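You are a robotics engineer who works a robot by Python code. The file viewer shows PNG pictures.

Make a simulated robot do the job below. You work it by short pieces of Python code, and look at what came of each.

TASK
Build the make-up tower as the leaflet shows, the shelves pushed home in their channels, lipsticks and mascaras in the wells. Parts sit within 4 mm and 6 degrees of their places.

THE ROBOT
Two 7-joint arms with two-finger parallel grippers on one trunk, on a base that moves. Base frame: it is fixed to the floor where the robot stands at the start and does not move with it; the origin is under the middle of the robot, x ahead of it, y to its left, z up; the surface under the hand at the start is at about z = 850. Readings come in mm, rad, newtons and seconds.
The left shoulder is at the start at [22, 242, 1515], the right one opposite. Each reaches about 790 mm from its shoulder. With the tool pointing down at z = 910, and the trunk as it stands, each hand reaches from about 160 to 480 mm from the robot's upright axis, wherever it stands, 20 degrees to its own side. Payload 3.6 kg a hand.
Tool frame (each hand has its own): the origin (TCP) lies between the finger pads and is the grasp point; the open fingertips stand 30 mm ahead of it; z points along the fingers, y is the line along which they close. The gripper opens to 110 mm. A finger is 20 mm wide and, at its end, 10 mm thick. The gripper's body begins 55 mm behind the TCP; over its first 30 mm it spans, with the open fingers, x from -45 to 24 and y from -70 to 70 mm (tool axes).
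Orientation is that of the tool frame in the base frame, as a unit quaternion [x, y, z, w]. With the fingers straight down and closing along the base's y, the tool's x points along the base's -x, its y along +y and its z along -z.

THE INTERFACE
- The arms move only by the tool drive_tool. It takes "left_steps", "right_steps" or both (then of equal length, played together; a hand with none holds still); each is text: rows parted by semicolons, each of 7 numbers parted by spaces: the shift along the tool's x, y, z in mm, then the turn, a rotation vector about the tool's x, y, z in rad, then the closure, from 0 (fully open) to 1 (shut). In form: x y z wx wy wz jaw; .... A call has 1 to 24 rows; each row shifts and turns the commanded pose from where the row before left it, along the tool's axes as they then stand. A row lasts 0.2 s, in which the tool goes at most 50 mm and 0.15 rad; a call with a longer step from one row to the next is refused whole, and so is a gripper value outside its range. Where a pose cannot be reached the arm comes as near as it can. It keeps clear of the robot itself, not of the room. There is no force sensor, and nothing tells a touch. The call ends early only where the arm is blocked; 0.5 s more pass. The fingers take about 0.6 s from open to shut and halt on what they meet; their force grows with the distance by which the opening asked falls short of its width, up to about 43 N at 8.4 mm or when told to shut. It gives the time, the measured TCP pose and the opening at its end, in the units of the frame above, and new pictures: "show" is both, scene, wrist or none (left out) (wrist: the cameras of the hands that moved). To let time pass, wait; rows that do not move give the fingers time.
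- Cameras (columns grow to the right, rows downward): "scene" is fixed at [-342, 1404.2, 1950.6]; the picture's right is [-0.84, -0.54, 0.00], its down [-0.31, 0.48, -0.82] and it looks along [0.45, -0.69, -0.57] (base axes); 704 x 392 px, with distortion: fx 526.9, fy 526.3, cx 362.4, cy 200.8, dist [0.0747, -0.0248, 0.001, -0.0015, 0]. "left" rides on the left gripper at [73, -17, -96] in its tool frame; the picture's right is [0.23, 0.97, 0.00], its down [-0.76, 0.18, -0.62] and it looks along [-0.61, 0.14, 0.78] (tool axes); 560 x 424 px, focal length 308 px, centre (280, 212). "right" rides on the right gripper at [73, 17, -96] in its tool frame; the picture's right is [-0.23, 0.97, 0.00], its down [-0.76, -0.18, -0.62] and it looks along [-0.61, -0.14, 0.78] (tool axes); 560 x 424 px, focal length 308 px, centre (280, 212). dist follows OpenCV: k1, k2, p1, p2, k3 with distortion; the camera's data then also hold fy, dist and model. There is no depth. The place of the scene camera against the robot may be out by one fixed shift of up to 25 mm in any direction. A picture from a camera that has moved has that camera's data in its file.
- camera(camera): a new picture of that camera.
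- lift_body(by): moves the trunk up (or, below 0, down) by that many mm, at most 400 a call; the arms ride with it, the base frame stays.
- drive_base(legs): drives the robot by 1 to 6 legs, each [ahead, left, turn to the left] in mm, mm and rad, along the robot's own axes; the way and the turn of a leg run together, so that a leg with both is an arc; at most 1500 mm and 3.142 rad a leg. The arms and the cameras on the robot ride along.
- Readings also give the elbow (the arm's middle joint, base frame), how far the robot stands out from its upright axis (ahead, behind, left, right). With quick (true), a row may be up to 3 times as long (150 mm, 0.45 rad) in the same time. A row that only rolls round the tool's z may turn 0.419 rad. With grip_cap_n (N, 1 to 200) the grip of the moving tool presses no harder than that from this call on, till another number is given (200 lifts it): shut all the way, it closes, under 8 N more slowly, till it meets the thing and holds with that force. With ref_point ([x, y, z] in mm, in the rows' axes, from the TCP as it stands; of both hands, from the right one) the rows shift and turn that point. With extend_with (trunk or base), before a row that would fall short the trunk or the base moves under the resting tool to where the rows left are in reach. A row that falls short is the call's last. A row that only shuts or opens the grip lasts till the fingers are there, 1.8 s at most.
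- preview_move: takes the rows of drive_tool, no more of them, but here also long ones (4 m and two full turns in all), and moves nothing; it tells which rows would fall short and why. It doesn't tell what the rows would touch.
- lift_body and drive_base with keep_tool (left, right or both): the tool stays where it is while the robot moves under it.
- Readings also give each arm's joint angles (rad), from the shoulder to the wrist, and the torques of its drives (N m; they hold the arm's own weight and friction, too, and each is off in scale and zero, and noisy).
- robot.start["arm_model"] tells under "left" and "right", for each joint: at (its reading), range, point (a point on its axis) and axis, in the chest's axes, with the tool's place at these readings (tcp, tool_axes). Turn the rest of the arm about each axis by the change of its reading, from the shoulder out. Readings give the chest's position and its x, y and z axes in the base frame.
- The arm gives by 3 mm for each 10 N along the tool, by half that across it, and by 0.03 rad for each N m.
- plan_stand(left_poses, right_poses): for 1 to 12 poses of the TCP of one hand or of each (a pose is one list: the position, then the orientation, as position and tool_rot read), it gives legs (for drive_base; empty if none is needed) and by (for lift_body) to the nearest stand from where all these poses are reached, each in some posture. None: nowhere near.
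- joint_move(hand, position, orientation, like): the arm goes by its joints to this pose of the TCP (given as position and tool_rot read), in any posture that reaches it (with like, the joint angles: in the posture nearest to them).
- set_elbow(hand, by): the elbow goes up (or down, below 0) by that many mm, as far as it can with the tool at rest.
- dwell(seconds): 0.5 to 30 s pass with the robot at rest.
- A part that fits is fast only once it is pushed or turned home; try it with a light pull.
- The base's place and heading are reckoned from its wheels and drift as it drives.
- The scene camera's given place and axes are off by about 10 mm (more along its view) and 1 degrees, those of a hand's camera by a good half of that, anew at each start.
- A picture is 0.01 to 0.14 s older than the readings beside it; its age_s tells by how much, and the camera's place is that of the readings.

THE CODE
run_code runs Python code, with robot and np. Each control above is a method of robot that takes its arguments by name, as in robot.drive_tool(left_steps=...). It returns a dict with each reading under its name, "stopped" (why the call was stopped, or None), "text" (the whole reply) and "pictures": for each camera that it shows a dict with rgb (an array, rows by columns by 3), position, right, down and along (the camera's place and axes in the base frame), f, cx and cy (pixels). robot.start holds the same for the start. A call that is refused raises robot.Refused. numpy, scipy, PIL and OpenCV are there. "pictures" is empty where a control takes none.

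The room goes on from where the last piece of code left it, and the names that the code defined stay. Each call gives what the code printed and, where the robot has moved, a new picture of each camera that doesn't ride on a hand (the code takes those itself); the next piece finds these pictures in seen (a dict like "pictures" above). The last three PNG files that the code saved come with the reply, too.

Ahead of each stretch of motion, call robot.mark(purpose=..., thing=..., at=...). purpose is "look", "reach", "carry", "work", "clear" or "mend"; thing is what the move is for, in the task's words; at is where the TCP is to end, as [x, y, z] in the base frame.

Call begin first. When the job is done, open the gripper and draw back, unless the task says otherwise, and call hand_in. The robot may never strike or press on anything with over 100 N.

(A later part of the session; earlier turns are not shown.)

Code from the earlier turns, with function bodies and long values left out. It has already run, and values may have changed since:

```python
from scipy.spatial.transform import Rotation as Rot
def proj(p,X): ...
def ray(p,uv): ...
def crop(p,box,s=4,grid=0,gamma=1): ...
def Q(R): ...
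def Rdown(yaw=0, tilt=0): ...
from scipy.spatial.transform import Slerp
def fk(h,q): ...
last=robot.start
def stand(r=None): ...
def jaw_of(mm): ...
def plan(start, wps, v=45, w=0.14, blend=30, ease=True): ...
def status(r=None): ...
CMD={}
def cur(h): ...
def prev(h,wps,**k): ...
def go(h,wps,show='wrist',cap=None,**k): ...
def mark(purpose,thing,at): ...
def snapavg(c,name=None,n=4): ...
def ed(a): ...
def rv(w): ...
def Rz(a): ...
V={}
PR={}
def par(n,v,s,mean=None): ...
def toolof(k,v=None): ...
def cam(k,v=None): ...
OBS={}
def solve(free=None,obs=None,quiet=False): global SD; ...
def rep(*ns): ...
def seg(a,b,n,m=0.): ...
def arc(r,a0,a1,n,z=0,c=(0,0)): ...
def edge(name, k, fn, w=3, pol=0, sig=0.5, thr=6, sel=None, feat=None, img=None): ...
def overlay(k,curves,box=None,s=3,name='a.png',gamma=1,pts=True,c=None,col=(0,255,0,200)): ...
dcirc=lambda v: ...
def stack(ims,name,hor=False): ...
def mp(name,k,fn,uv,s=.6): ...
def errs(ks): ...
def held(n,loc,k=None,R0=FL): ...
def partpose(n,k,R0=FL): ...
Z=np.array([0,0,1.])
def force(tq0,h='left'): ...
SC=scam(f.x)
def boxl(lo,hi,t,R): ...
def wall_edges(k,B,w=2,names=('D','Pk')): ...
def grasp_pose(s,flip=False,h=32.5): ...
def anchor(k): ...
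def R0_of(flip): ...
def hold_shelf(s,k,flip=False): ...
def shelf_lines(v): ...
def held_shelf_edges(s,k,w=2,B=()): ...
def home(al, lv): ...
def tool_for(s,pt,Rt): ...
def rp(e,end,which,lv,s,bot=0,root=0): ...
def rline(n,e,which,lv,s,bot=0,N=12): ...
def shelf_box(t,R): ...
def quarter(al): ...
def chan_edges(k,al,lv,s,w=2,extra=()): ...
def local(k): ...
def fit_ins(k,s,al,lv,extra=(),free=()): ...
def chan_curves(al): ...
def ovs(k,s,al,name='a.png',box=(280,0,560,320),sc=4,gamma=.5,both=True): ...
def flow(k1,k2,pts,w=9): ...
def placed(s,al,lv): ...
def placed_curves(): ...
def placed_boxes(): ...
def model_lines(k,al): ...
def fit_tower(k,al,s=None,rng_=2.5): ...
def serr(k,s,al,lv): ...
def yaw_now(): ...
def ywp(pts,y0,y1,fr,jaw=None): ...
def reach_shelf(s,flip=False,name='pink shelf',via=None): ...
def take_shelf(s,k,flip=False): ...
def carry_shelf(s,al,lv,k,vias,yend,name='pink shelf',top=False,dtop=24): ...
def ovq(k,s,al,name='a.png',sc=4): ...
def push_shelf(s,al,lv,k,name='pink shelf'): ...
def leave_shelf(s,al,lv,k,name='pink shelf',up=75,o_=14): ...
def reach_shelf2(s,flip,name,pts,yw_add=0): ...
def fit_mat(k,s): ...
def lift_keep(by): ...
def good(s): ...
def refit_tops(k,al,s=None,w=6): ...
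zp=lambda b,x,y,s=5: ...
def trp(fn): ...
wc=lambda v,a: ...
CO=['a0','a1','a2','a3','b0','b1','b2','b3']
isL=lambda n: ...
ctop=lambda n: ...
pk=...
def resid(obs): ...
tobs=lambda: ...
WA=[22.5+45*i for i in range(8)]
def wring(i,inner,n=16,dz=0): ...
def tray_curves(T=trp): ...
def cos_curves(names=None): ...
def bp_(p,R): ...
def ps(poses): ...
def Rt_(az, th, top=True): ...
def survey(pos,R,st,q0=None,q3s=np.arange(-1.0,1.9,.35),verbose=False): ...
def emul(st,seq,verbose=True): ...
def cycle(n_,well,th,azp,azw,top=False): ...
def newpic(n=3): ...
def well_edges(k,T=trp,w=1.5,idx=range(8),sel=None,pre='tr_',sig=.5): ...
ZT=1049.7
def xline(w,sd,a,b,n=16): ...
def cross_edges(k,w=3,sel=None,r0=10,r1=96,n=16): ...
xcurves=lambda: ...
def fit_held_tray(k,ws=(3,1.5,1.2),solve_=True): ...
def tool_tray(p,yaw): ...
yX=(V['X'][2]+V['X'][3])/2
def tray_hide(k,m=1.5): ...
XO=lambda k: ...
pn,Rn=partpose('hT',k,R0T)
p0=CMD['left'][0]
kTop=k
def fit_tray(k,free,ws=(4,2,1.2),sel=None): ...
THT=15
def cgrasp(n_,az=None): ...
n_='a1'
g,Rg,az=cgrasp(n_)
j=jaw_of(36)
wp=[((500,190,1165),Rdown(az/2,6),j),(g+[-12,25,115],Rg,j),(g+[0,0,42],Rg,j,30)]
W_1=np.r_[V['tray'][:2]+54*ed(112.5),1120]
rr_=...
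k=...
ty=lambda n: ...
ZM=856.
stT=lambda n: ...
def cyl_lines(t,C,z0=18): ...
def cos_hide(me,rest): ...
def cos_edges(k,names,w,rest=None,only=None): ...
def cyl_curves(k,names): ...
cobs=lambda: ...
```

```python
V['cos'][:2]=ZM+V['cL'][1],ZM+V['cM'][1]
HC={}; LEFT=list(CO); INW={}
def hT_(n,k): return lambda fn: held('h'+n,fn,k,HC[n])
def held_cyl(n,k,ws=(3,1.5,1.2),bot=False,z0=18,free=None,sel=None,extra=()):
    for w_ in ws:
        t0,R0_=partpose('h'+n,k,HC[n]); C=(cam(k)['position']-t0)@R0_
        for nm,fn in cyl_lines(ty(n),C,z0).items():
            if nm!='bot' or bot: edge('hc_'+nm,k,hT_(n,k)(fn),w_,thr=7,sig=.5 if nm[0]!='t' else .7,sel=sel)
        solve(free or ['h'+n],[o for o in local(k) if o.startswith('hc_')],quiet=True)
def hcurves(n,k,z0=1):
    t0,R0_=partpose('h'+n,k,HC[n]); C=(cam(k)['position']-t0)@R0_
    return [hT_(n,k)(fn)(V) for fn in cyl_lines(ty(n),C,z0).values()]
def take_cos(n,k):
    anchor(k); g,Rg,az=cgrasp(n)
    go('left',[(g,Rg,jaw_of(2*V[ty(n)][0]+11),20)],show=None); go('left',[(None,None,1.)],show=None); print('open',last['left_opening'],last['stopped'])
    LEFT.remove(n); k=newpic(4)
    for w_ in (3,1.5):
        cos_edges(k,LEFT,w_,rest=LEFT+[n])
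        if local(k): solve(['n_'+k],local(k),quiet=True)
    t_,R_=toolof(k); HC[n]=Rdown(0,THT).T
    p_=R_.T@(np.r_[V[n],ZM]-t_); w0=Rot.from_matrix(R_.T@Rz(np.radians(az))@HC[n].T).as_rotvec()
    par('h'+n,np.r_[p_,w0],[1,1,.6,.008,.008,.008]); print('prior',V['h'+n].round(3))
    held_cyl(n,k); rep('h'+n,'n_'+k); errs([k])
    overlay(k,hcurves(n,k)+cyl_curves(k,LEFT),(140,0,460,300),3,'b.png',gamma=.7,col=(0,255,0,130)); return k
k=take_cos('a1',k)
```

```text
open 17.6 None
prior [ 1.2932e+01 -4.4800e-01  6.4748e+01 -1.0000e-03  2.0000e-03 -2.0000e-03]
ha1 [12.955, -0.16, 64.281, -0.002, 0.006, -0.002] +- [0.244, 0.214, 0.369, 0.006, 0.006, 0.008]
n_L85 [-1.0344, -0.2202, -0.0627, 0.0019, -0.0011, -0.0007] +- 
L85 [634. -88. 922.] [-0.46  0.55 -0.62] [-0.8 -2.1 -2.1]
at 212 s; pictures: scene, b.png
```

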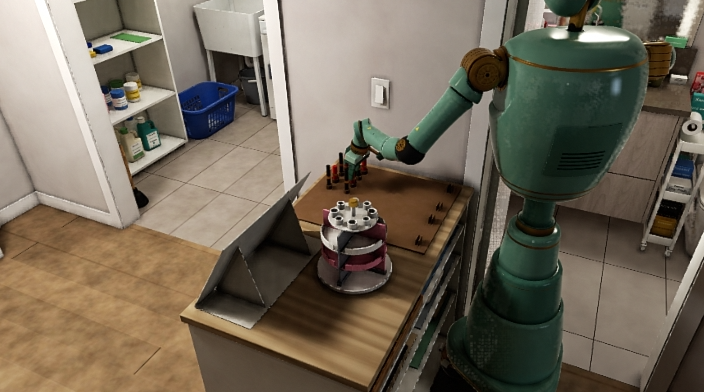

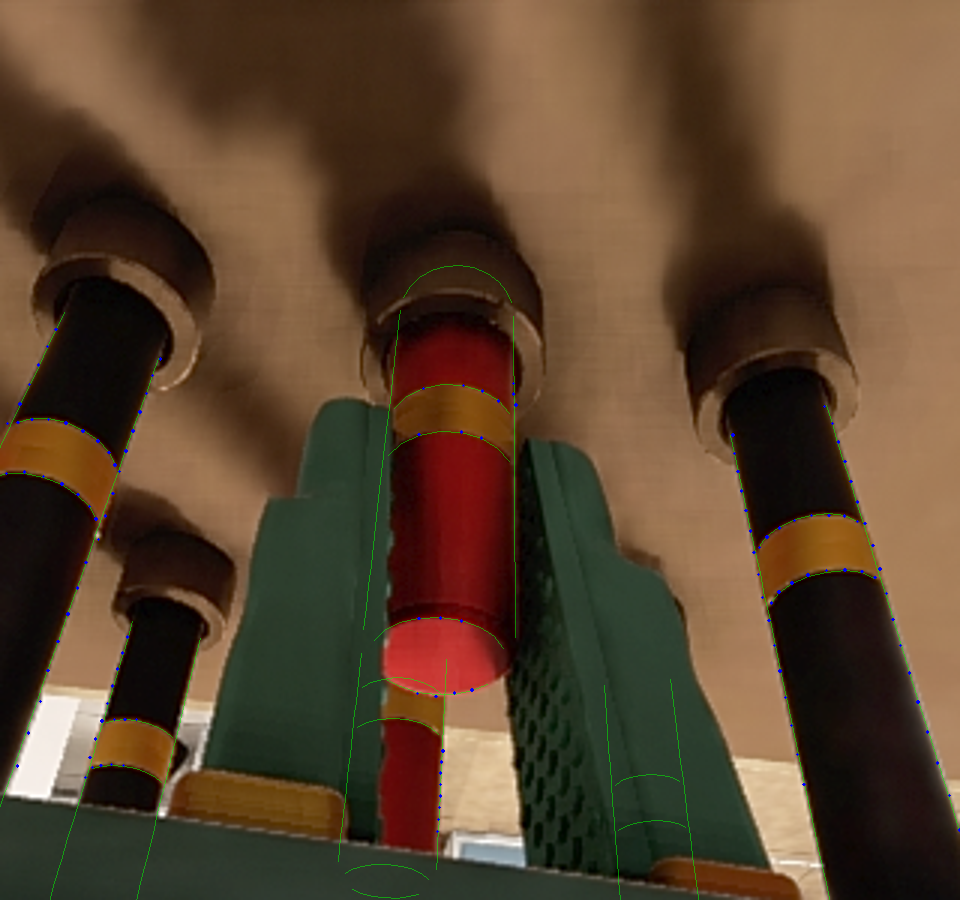

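```python
def wellpos(a): return trp(lambda v:wc(v,a))(V)[0]
def tool_cos(n,p,az):
    a=V['h'+n]; Rh=rv(a[3:])@HC[n]; R=Rz(np.radians(az))@Rh.T; return np.array(p,float)-R@a[:3],R
def place_hide(n,k):
    t0,R0_=partpose('h'+n,k,HC[n]) if n else (None,None)
    obst=[(V['tray'][:2],8,1040,1095),(V['tray'][:2],15.5,1090,1109)]+[(wellpos(a)[:2],V[ty(q)][0]+2.2,1060,1055+V[ty(q)][1]) for q,a in INW.items()]
    if n: obst.append((t0[:2],V[ty(n)][0]+1.5,t0[2]-1,t0[2]+V[ty(n)][1]))
    def sel(X,c):
        C=c['position']; ok=np.ones(len(X),bool); ts=np.linspace(.05,.995,160)[:,None,None]; Q=C+(X-C)[None]*ts
        for c2,r_,z0,z1 in obst: ok&=~((np.linalg.norm(Q[...,:2]-c2,axis=2)<r_)&(Q[...,2]>z0)&(Q[...,2]<z1)).any(0)
        return ok
    return sel
def look_well(n,a,bot=True,ws=(4,2,1.2)):
    k=newpic(4); sel=place_hide(n,k)
    for w_ in ws:
        if w_<4: well_edges(k,w=min(w_,1.5),sel=sel)
        edge('tr_p',k,trp(lambda v:arc(v['tk'][0],0,357,100,v['tk'][1])),w_+1,thr=15,sig=.6,sel=sel)
        solve(['n_'+k],local(k),quiet=True)
    return k
def cerr(n,a,k):
    pn,Rn=partpose('h'+n,k,HC[n]); d=pn-wellpos(a); print(k,'item-well',d.round(2),'axis',(1e3*Rn[:2,2]).round(1),'n',V['n_'+k].round(3)); return d
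def ovw(n,a,k,name='a.png'):
    uv=proj(cam(k),wellpos(a))[0].round().astype(int)
    A=overlay(k,tray_curves()+(hcurves(n,k) if n else []),(max(uv[0]-50,0),max(uv[1]-45,0),max(uv[0]-50,0)+100,max(uv[1]-45,0)+120),7,None,gamma=.7,col=(0,255,0,130))
    B=overlay(k,tray_curves(),(0,0,560,340),2,None,gamma=.7,col=(0,255,0,130),pts=False); stack([A,B],name,True)
def carry_cos(n,a,k,azw=10,zc=1128,name=None,via=(560,130)):
    name=name or ('lipstick' if isL(n) else 'mascara'); anchor(k); g,Rg=CMD['left']; W=wellpos(a); tt,RR=tool_cos(n,W+6*Z,azw); h=tt[2]-W[2]-6
    Rm=Slerp([0,1],Rot.from_matrix([Rg,RR]))(.6).as_matrix()
    wp=[(g+20*Z,None,1,14),(g+125*Z,None,1),((*via,zc+h-10),Rm,1),(np.r_[tt[:2],zc+h],RR,1),(tt+10*Z,RR,1,25),(tt,RR,1,10)]
    rr_=prev('left',wp+[(tt-26*Z,RR,1)],blend=22)
    if 'every row' not in rr_['text']: return None
    mark('carry',name,tt-24*Z); go('left',wp,show=None,blend=22); status()
    k=look_well(n,a); cerr(n,a,k); errs([k]); return k
k=carry_cos('a1',112.5,k); ovw('a1',112.5,k)
```

```text
21 rows: every row is in reach
left [ 409.8  388.6 1143.3] z [ 0.255  0.042 -0.966] y [-0.171  0.985 -0.002] open 17.6 q [-0.73  0.19  1.97  1.74  1.74 -2.38  0.54] elbow [ 156.  226. 1197.]
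right [ -59.2 -378.  1075. ] z [ 0.  0. -1.] y [0.869 0.494 0.   ] open 110.0 q [ 1.29  0.76 -1.91  2.42  1.52 -1.68  2.26] elbow [-289. -541. 1330.]
stand [ -35.8 -101.3  -60.2 1409.7] stopped None t 216.6
L86 item-well [-1.6   1.6   5.64] axis [ 6.7 -0.2] n [-1.342e+00  6.460e-01  5.600e-02  2.000e-03  1.000e-03 -0.000e+00]
L86 [ 406.  391. 1144.] [-1.16  1.57 -0.33] [0.2 6.7 4.8]
at 217 s; pictures: scene, a.png
```

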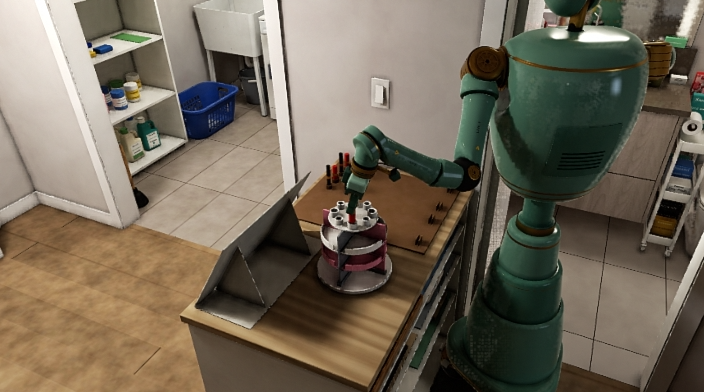

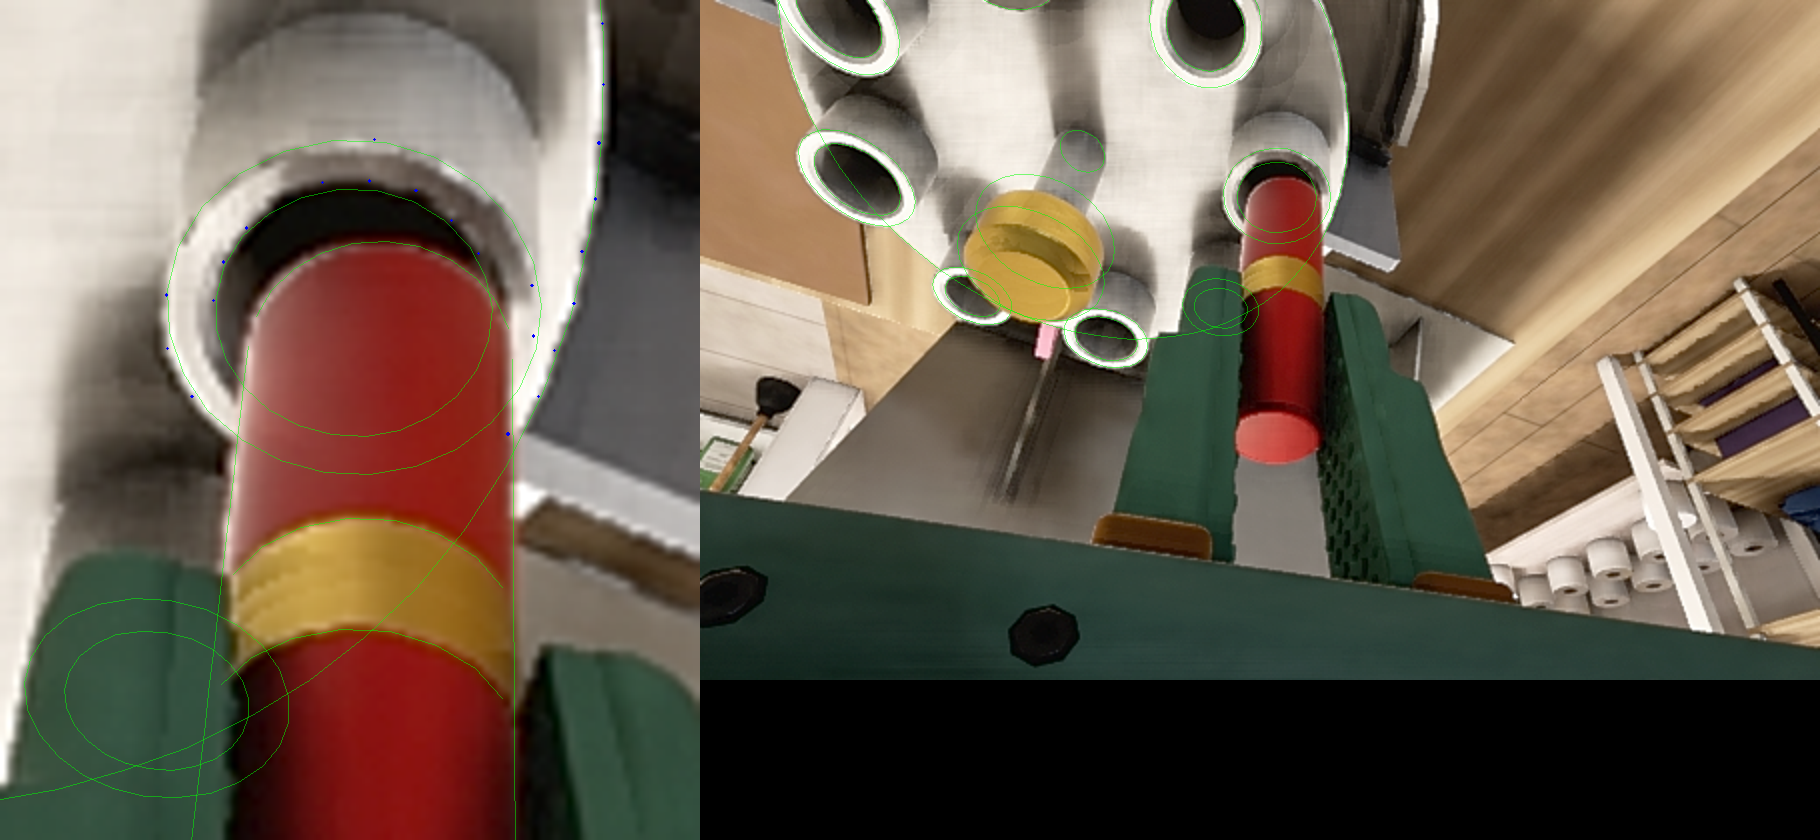

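```python
def put_cos(n,a,k,azw=10,depth=19.2,name=None):
    name=name or ('lipstick' if isL(n) else 'mascara'); anchor(k); W=wellpos(a); tt,RR=tool_cos(n,W,azw); tq=np.array(last['left_joint torques'])
    mark('carry',name,tt-18.4*Z)
    go('left',[(tt+2.5*Z,RR,1,3),(tt-5*Z,RR,1,3.5)],show=None,blend=0); F=force(tq); print('rim F',F)
    if F[2]<-6 or last['stopped']:
        print('meets the rim'); k=look_well(n,a); cerr(n,a,k); return k,False
    go('left',[(tt-depth*Z,RR,1,6)],show=None); print('bottom F',force(tq))
    k=look_well(n,a); cerr(n,a,k); return k,True
k,ok=put_cos('a1',112.5,k); ovw('a1',112.5,k)
```

```text
rim F [ 0.5 -0.8 -1.3]
bottom F [-0.2 -1.7 -5.4]
L87 item-well [ -0.47  -0.69 -16.32] axis [-2.5 -4.8] n [-0.938  0.514 -0.866  0.002  0.001  0.   ]
at 219 s; pictures: scene, a.png
```

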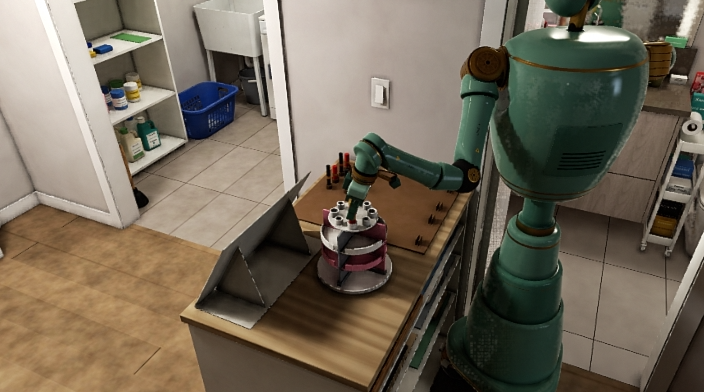

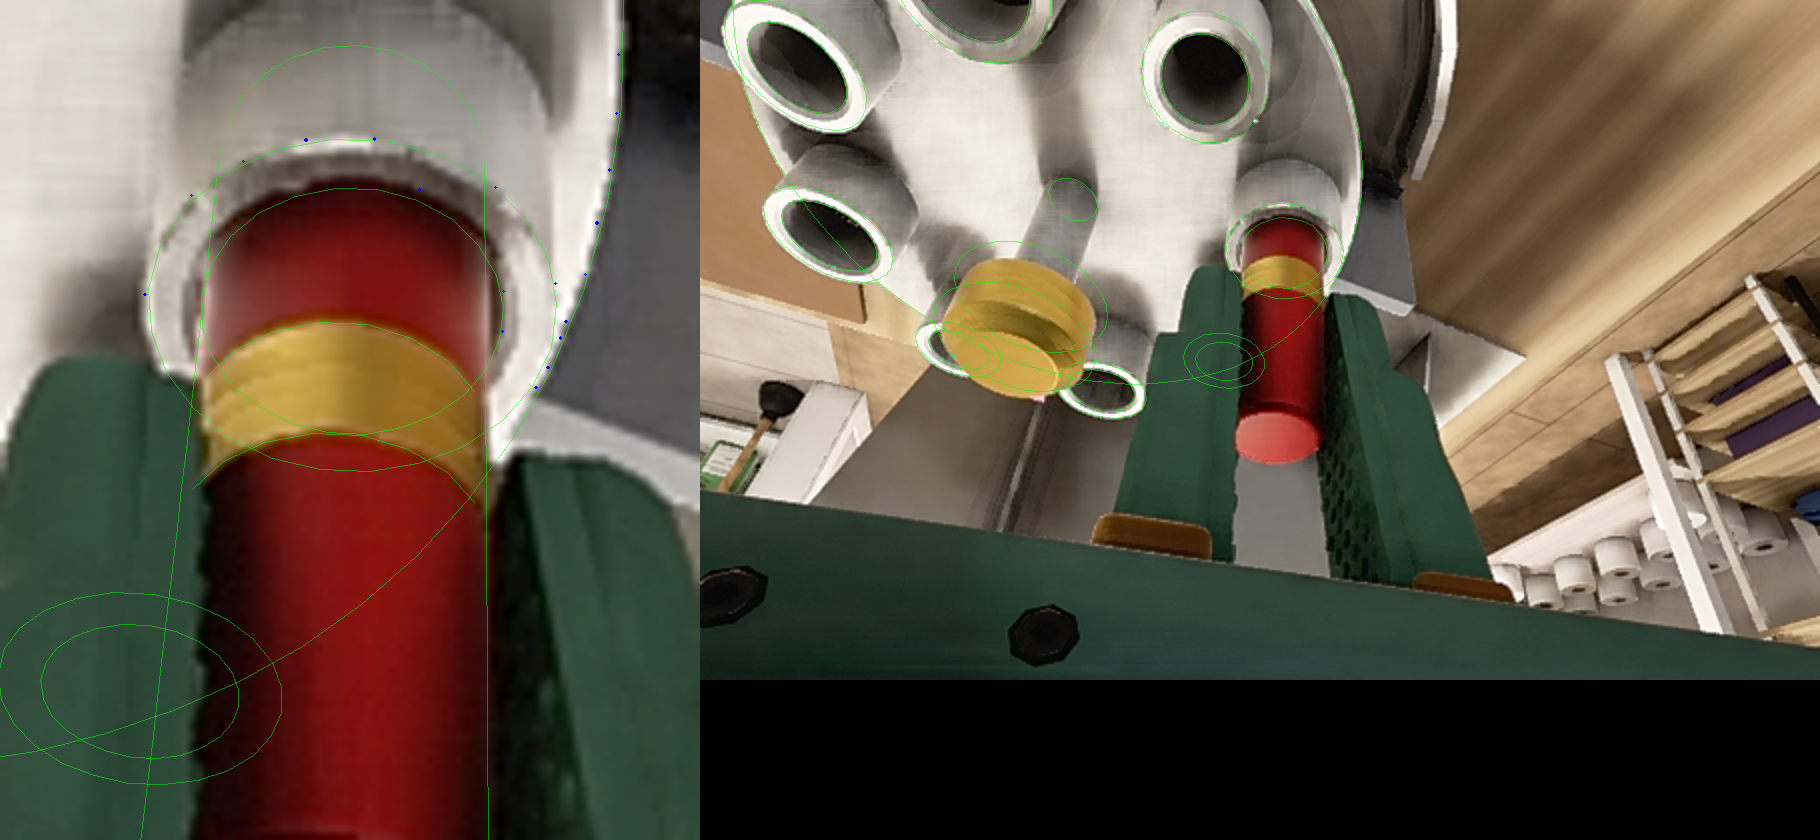

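```python
par('wf',[14,10.2,8.2],[4,.01,.01]); obs_=[]
for kk in (kTop,'L86'):
    C=cam(kk)['position']
    for i in range(8):
        if kk=='L86' and i==2: continue
        Wp=wellpos(WA[i]); d_=Wp-C; ph=np.degrees(np.arctan2(d_[1],d_[0]))
        if np.hypot(*d_[:2])/abs(d_[2])>.75: continue
        fn=trp(lambda v,i=i,ph=ph:arc(v['wf'][1+i%2],ph-45,ph+45,9,v['wf'][0],wc(v,WA[i])[:2]))
        if edge('wf%d'%i,kk,fn,3,thr=4,sig=.6,sel=place_hide(None,kk))>=2: obs_.append('wf%d@'%i+kk)
solve(['wf'],obs_); rep('wf'); resid(obs_); print('depth',V['tw'][1]-V['wf'][0])
overlay(kTop,[trp(lambda v,i=i:arc(v['wf'][1+i%2],0,360,24,v['wf'][0],wc(v,WA[i])[:2]))(V) for i in range(8)],(150,0,420,210),5,'a.png',gamma=.5,col=(0,255,0,130),pts=False)
for o_ in obs_: OBS.pop(o_)
```

```text
iters 3 n 58 rms 0.6 med 0.44
wf [14.004, 10.198, 8.201] +- [0.137, 0.01, 0.01]
wf0@L83 (np.float64(-0.18), np.float64(0.39), 8)
wf2@L83 (np.float64(-0.11), np.float64(0.15), 9)
wf3@L83 (np.float64(-0.06), np.float64(0.22), 9)
wf4@L83 (np.float64(-0.47), np.float64(0.08), 6)
wf5@L83 (np.float64(0.03), np.float64(0.26), 9)
wf6@L83 (np.float64(0.27), np.float64(0.31), 8)
wf7@L83 (np.float64(-0.52), np.float64(0.19), 2)
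wf3@L86 (np.float64(0.36), np.float64(0.24), 7)
depth 16.489831990624772
at 219 s; pictures: a.png
```

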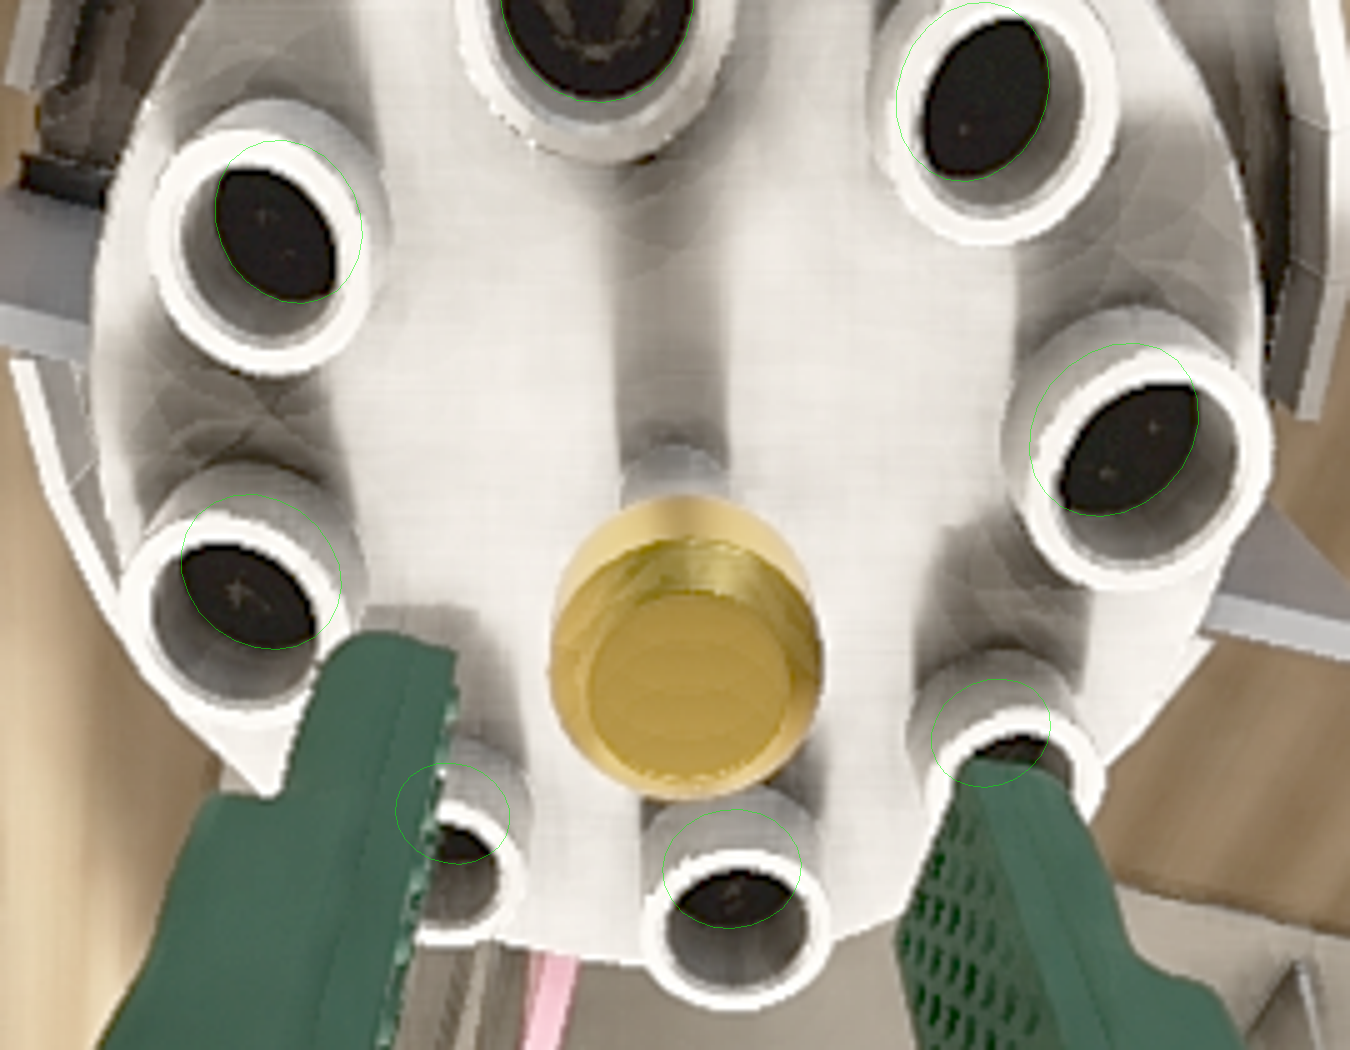

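```python
def next_cos(n,a,n2,via=(545,150)):
    nm=lambda q:'lipstick' if isL(q) else 'mascara'
    p0,R0_=CMD['left']; j=jaw_of(2*V[ty(n)][0]+12); zt=max([1055.6+V[ty(q)][1] for q in list(INW)+[n]])+44
    up=np.r_[p0[:2],zt+10]; wp=[(p0+36*Z,None,j,22),(up,None,j)]
    if n2:
        g,Rg,az=cgrasp(n2); j2=jaw_of(2*V[ty(n2)][0]+17); d=np.array(via)-p0[:2]
        Rm=Slerp([0,1],Rot.from_matrix([R0_,Rg]))(.45).as_matrix()
        wp+=[((*via,zt+6),Rm,j2),(g+[-8,15,112],Rg,j2),(g+[0,0,42],Rg,j2,28)]
        rr_=prev('left',wp+[(g,None,None)],blend=22)
        if 'every row' not in rr_['text']: return None
    mark('clear',nm(n),up); go('left',[(None,None,j)],show=None); INW[n]=a
    if not n2: go('left',wp,show=None,blend=22); return None
    mark('reach',nm(n2),g); go('left',wp,show=None,blend=22); status()
    k=newpic(4)
    for w_ in (5,2.5,1.3):
        cos_edges(k,LEFT,w_); solve(['n_'+k],local(k),quiet=True)
    solve(['n_'+k,n2],local(k),quiet=True) if False else None
    rep('n_'+k); errs([k]); overlay(k,cyl_curves(k,LEFT),(60,0,540,330),2,'a.png',gamma=.7,col=(0,255,0,130)); return k
k=next_cos('a1',112.5,'a3')
```

```text
21 rows: every row is in reach
left [ 632.9 -197.3  967.5] z [ 0.254 -0.064 -0.965] y [0.248 0.969 0.001] open 35.8 q [ 0.21  0.65  0.04  1.32  0.96 -1.64  1.13] elbow [ 386.   23. 1172.]
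right [ -59.4 -378.  1075.1] z [ 0.  0. -1.] y [0.869 0.494 0.   ] open 110.0 q [ 1.3   0.76 -1.91  2.43  1.52 -1.68  2.26] elbow [-288. -546. 1331.]
stand [ -35.8 -101.3  -60.2 1410.8] stopped None t 223.9
n_L88 [-0.7228, 0.1043, -1.1664, -0.0005, -0.0008, -0.0045] +- [0.08, 0.051, 0.108, 0.001, 0.001, 0.0]
L88 [ 633. -191.  964.] [-0.13 -2.37  2.21] [-0.4 -3.5 -4.1]
at 224 s; pictures: scene, a.png
```

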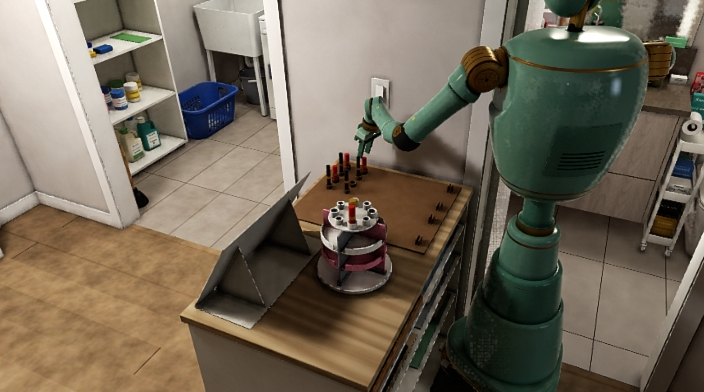

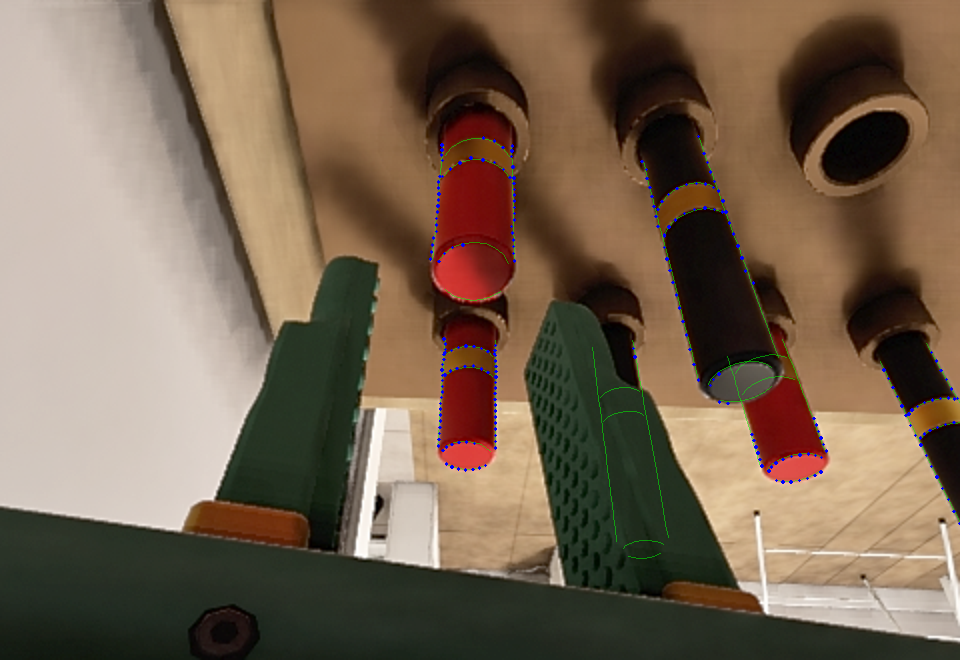

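```python
p_=snapavg('scene','S9',4); c_=dict(SC); c_['rgb']=p_['rgb']
for uv in [(371,78),(390,109)]:
    d=ray(c_,uv)
    print([(c_['position']+d*(v_-c_['position'][1])/d[1]).round() for v_ in (-275,-290)])
st=stand(); pts=fk('left',last['left_joint angles'])[2]@Rz(np.radians(st[2])).T+[st[0],st[1],st[3]]; print(pts.round())
crop(p_,(310,60,450,240),7,gamma=.7).save('a.png')
```

```text
[array([ 641., -275., 1219.]), array([ 648., -290., 1213.])]
[array([ 563., -275., 1109.]), array([ 569., -290., 1102.])]
[[ 124.  -32. 1411.]
 [ 183.    2. 1411.]
 [ 240.   17. 1338.]
 [ 388.   27. 1175.]
 [ 461.  -33. 1154.]
 [ 587. -183. 1160.]
 [ 602. -187. 1107.]]
at 224 s; pictures: a.png
```

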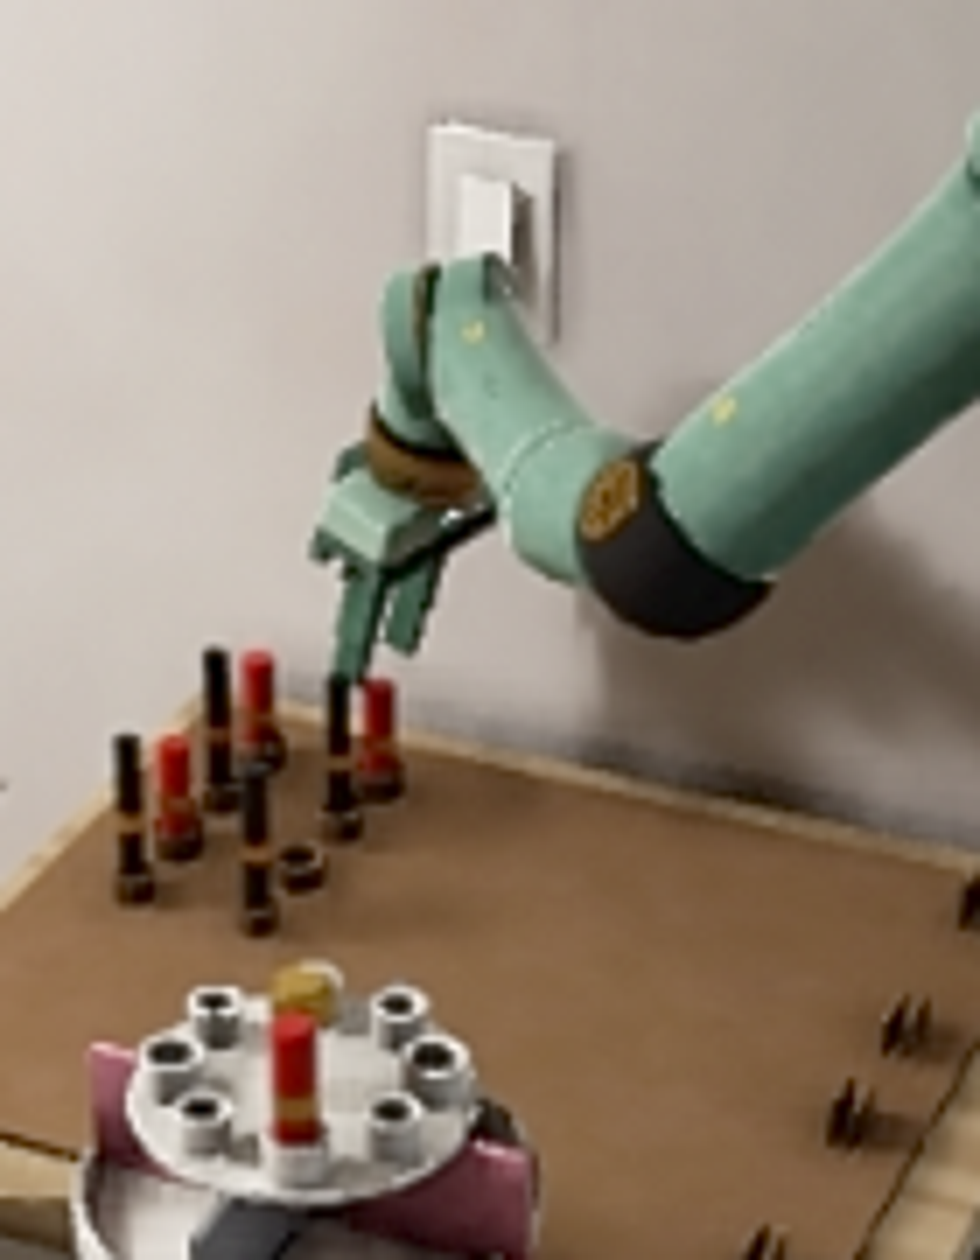

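```python
def carry_cos(n,a,k,azw=10,zc=1128,name=None,via=(560,130),off=(-8,12)):
    name=name or ('lipstick' if isL(n) else 'mascara'); anchor(k); g,Rg=CMD['left']; W=wellpos(a); tt,RR=tool_cos(n,W+6*Z,azw); h=tt[2]-W[2]-6
    Rm=Slerp([0,1],Rot.from_matrix([Rg,RR]))(.6).as_matrix()
    wp=[(g+26*Z,None,1,16),(g+[*off,125],None,1),((*via,zc+h-10),Rm,1),(np.r_[tt[:2],zc+h],RR,1),(tt+10*Z,RR,1,25),(tt,RR,1,10)]
    ps_=plan(cur('left'),wp,blend=10)
    rr_=prev('left',wp+[(tt-26*Z,RR,1)],blend=22)
    if 'every row' not in rr_['text']: return None
    mark('carry',name,tt-22.5*Z); go('left',wp,show=None,blend=22); status()
    k=look_well(n,a); cerr(n,a,k); errs([k]); return k
def goodc(n):
    a=V['h'+n]; ok=abs(a[1])<1 and np.abs(a[3:5]).max()<.025 and abs(last['left_opening']-(2*V[ty(n)][0]-1))<1.2 and np.abs(a[:3]-PR['h'+n][0][:3]).max()<1.6
    if not ok: print('grip off',a)
    return ok
k=take_cos('a3',k)
if goodc('a3'): k=carry_cos('a3',202.5,k,via=(520,120)); ovw('a3',202.5,k)
```

```text
open 17.5 None
prior [ 1.2612e+01 -4.1700e-01  6.5686e+01 -1.0000e-03  2.0000e-03 -4.0000e-03]
ha3 [13.458, -0.226, 64.528, 0.001, 0.004, -0.005] +- [0.229, 0.181, 0.355, 0.006, 0.006, 0.008]
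n_L89 [-1.2869, -0.0628, -0.8196, -0.0001, -0.0013, -0.0039] +- 
L89 [ 633. -191.  922.] [-0.92  0.67  0.2 ] [-0.2 -1.8 -4.4]
21 rows: every row is in reach
left [ 377.9  316.7 1143.8] z [ 0.259  0.044 -0.965] y [-0.167  0.986 -0.   ] open 17.5 q [-0.71  0.    1.9   2.09  1.86 -2.44  0.76] elbow [ 104.  197. 1183.]
right [ -59.5 -377.9 1075.2] z [ 0.  0. -1.] y [0.869 0.494 0.   ] open 110.0 q [ 1.3   0.76 -1.91  2.43  1.52 -1.68  2.26] elbow [-290. -542. 1329.]
stand [ -35.8 -101.3  -60.2 1408.9] stopped None t 230.6
L90 item-well [-1.72 -1.09  5.24] axis [-1.2  1.2] n [ 0.46   0.213 -0.794  0.    -0.    -0.   ]
L90 [ 377.  320. 1144.] [-1.8  -1.02 -0.77] [-1.2 -1.2  3.6]
at 231 s; pictures: scene, b.png, a.png
```

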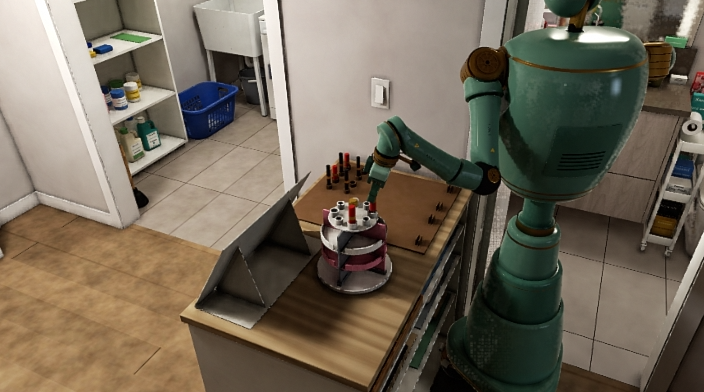

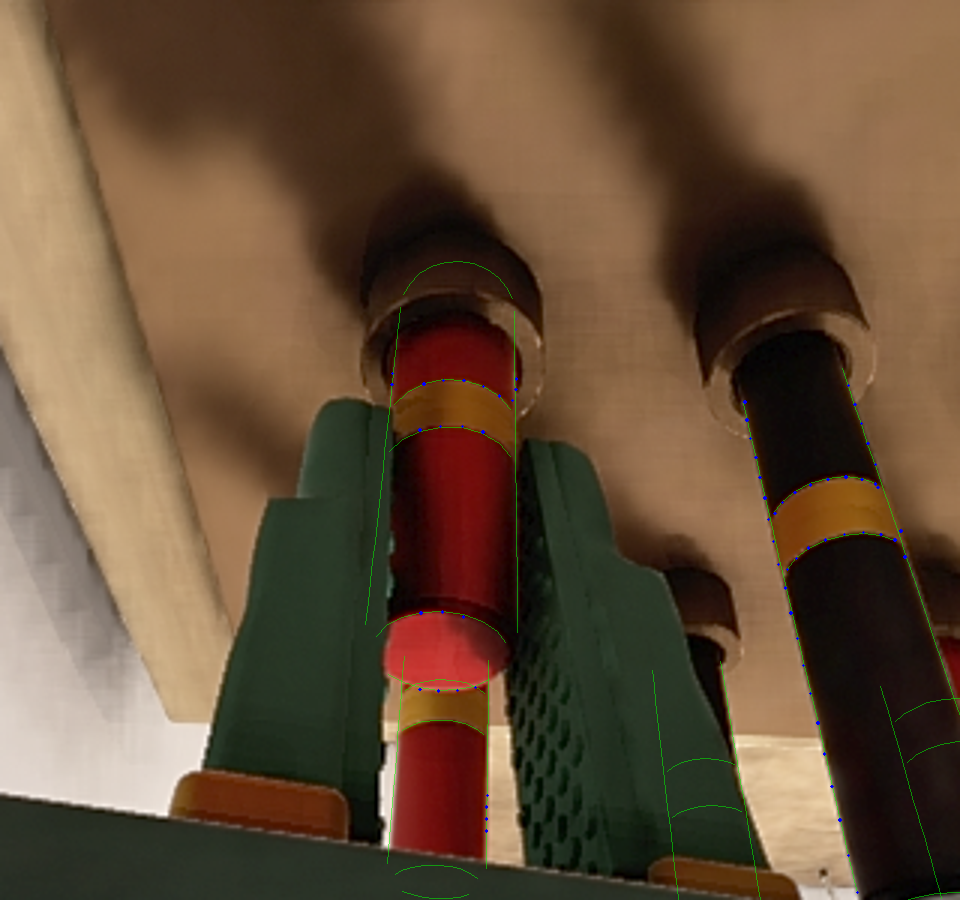

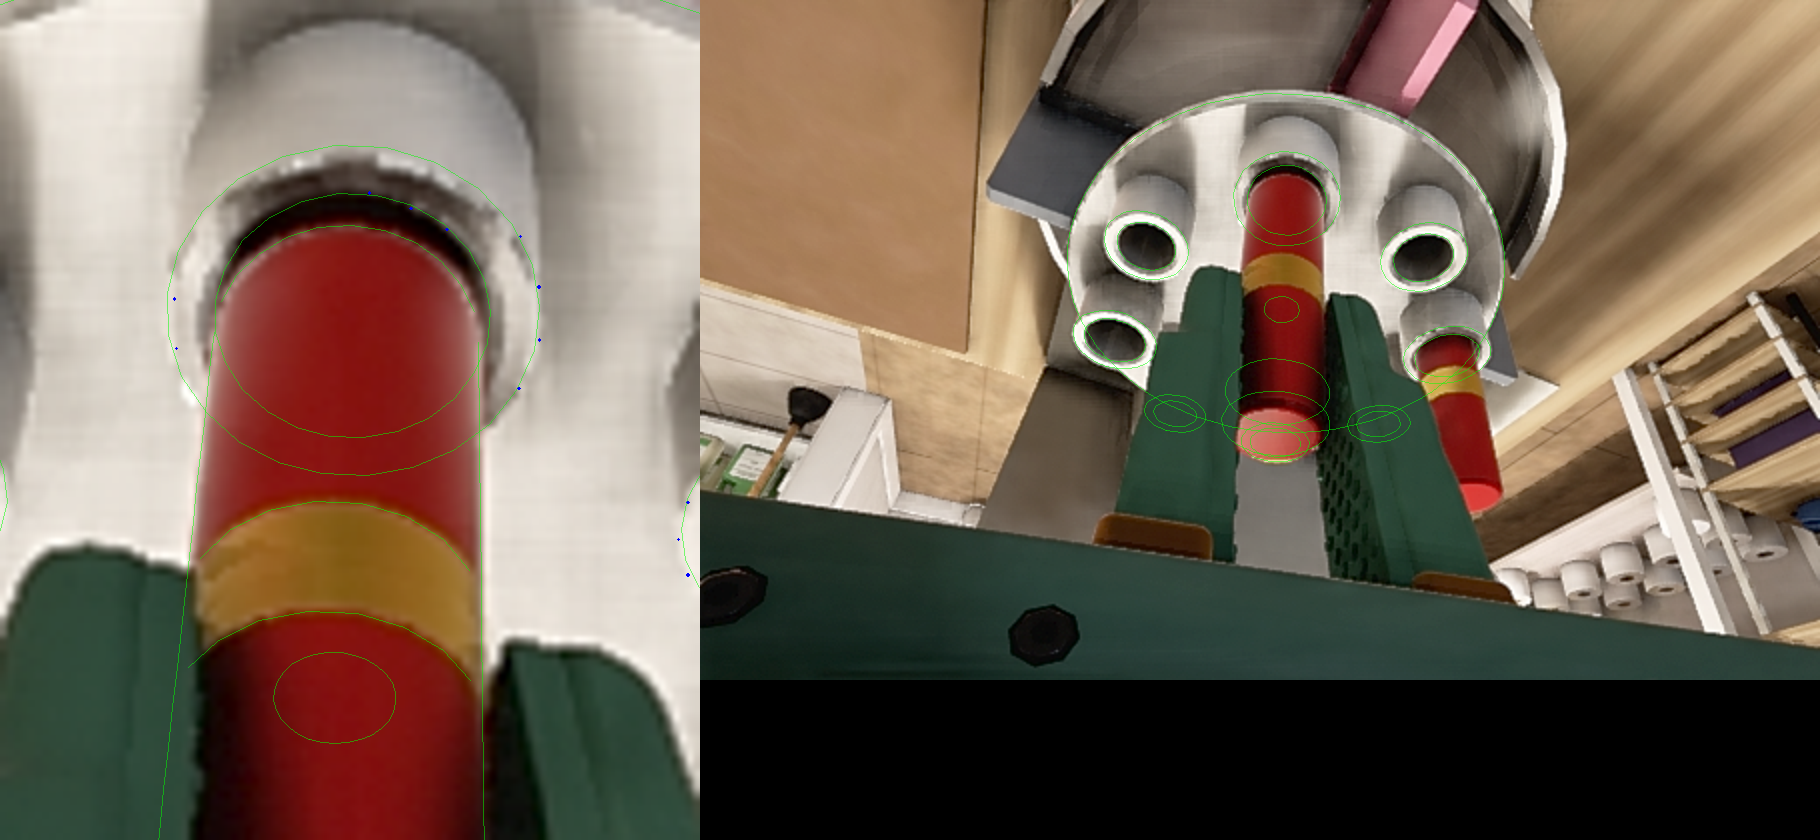

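```python
def fit_well(n,k,ws=(4,2,1.2,1.2)):
    sel=place_hide(n,k); C=cam(k)['position']; c2=V['tray'][:2]
    selp=lambda X,c: sel(X,c)&((((X[:,:2]-c2)/72.3)*(C[:2]-X[:,:2])).sum(1)/np.linalg.norm(C-X,axis=1)<.03)
    for w_ in ws:
        if w_<4: well_edges(k,w=min(w_,1.5),sel=sel)
        edge('tr_p',k,trp(lambda v:arc(v['tk'][0],0,357,100,v['tk'][1])),w_+1,thr=15,sig=.6,sel=selp)
        solve(['n_'+k],local(k),quiet=True)
def look_well(n,a):
    k=newpic(4); fit_well(n,k); return k
fit_well('a3',k,(2,1.5,1.2)); cerr('a3',202.5,k); resid(local(k))
overlay(k,tray_curves(),(170,30,420,200),6,'a.png',gamma=1.2,col=(0,255,0,130))
```

```text
L90 item-well [-2.37 -1.35  5.45] axis [-0.2  0.5] n [-0.132 -0.092 -0.577  0.001  0.001 -0.   ]
tr_w20@L90 (np.float64(0.06), np.float64(0.62), 9)
tr_w30@L90 (np.float64(-0.27), np.float64(0.44), 19)
tr_w31@L90 (np.float64(0.15), np.float64(0.53), 17)
tr_w40@L90 (np.float64(-0.54), np.float64(0.63), 9)
tr_w41@L90 (np.float64(0.79), np.float64(0.34), 3)
tr_w50@L90 (np.float64(-0.21), np.float64(0.56), 17)
tr_w51@L90 (np.float64(0.23), np.float64(0.44), 14)
tr_w60@L90 (np.float64(-0.14), np.float64(0.27), 11)
tr_w61@L90 (np.float64(0.48), np.float64(0.6), 11)
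tr_p@L90 (np.float64(0.13), np.float64(0.66), 24)
at 231 s; pictures: a.png
```

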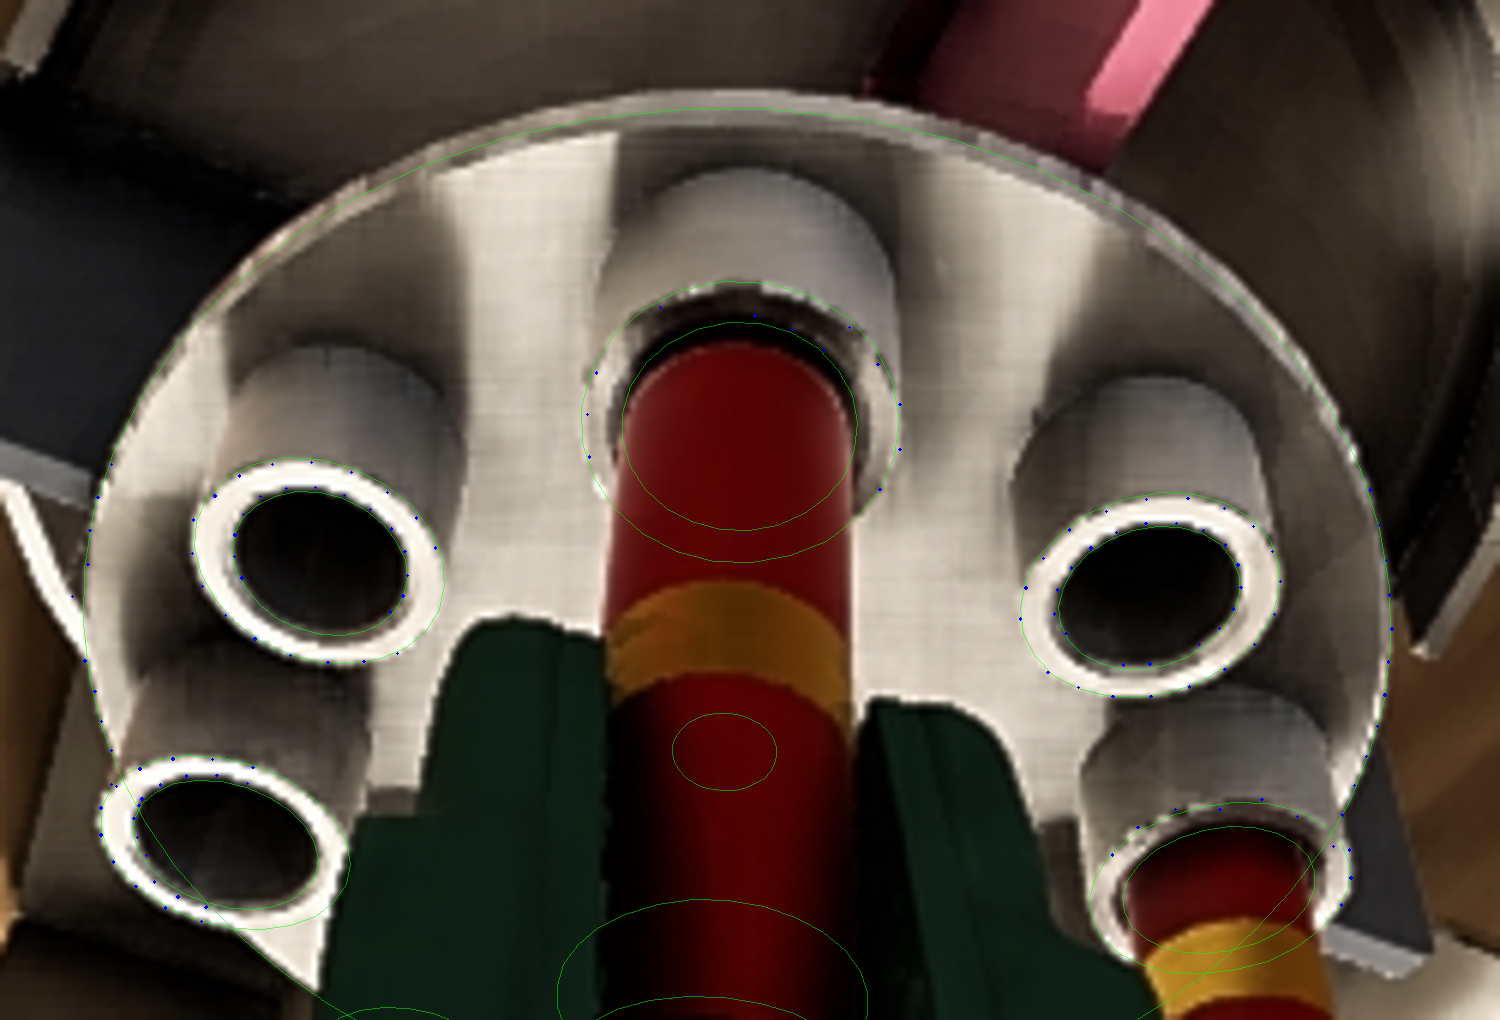

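```python
k,ok=put_cos('a3',202.5,k,depth=17.4); ovw('a3',202.5,k)
```

```text
rim F [ 2.2  2.5 -1.3]
bottom F [-0.4 -1.3 -4.3]
L91 item-well [  0.22  -0.39 -15.92] axis [-0.5 -0.6] n [ 0.011  0.874 -0.608  0.001  0.002 -0.   ]
at 233 s; pictures: scene, a.png
```

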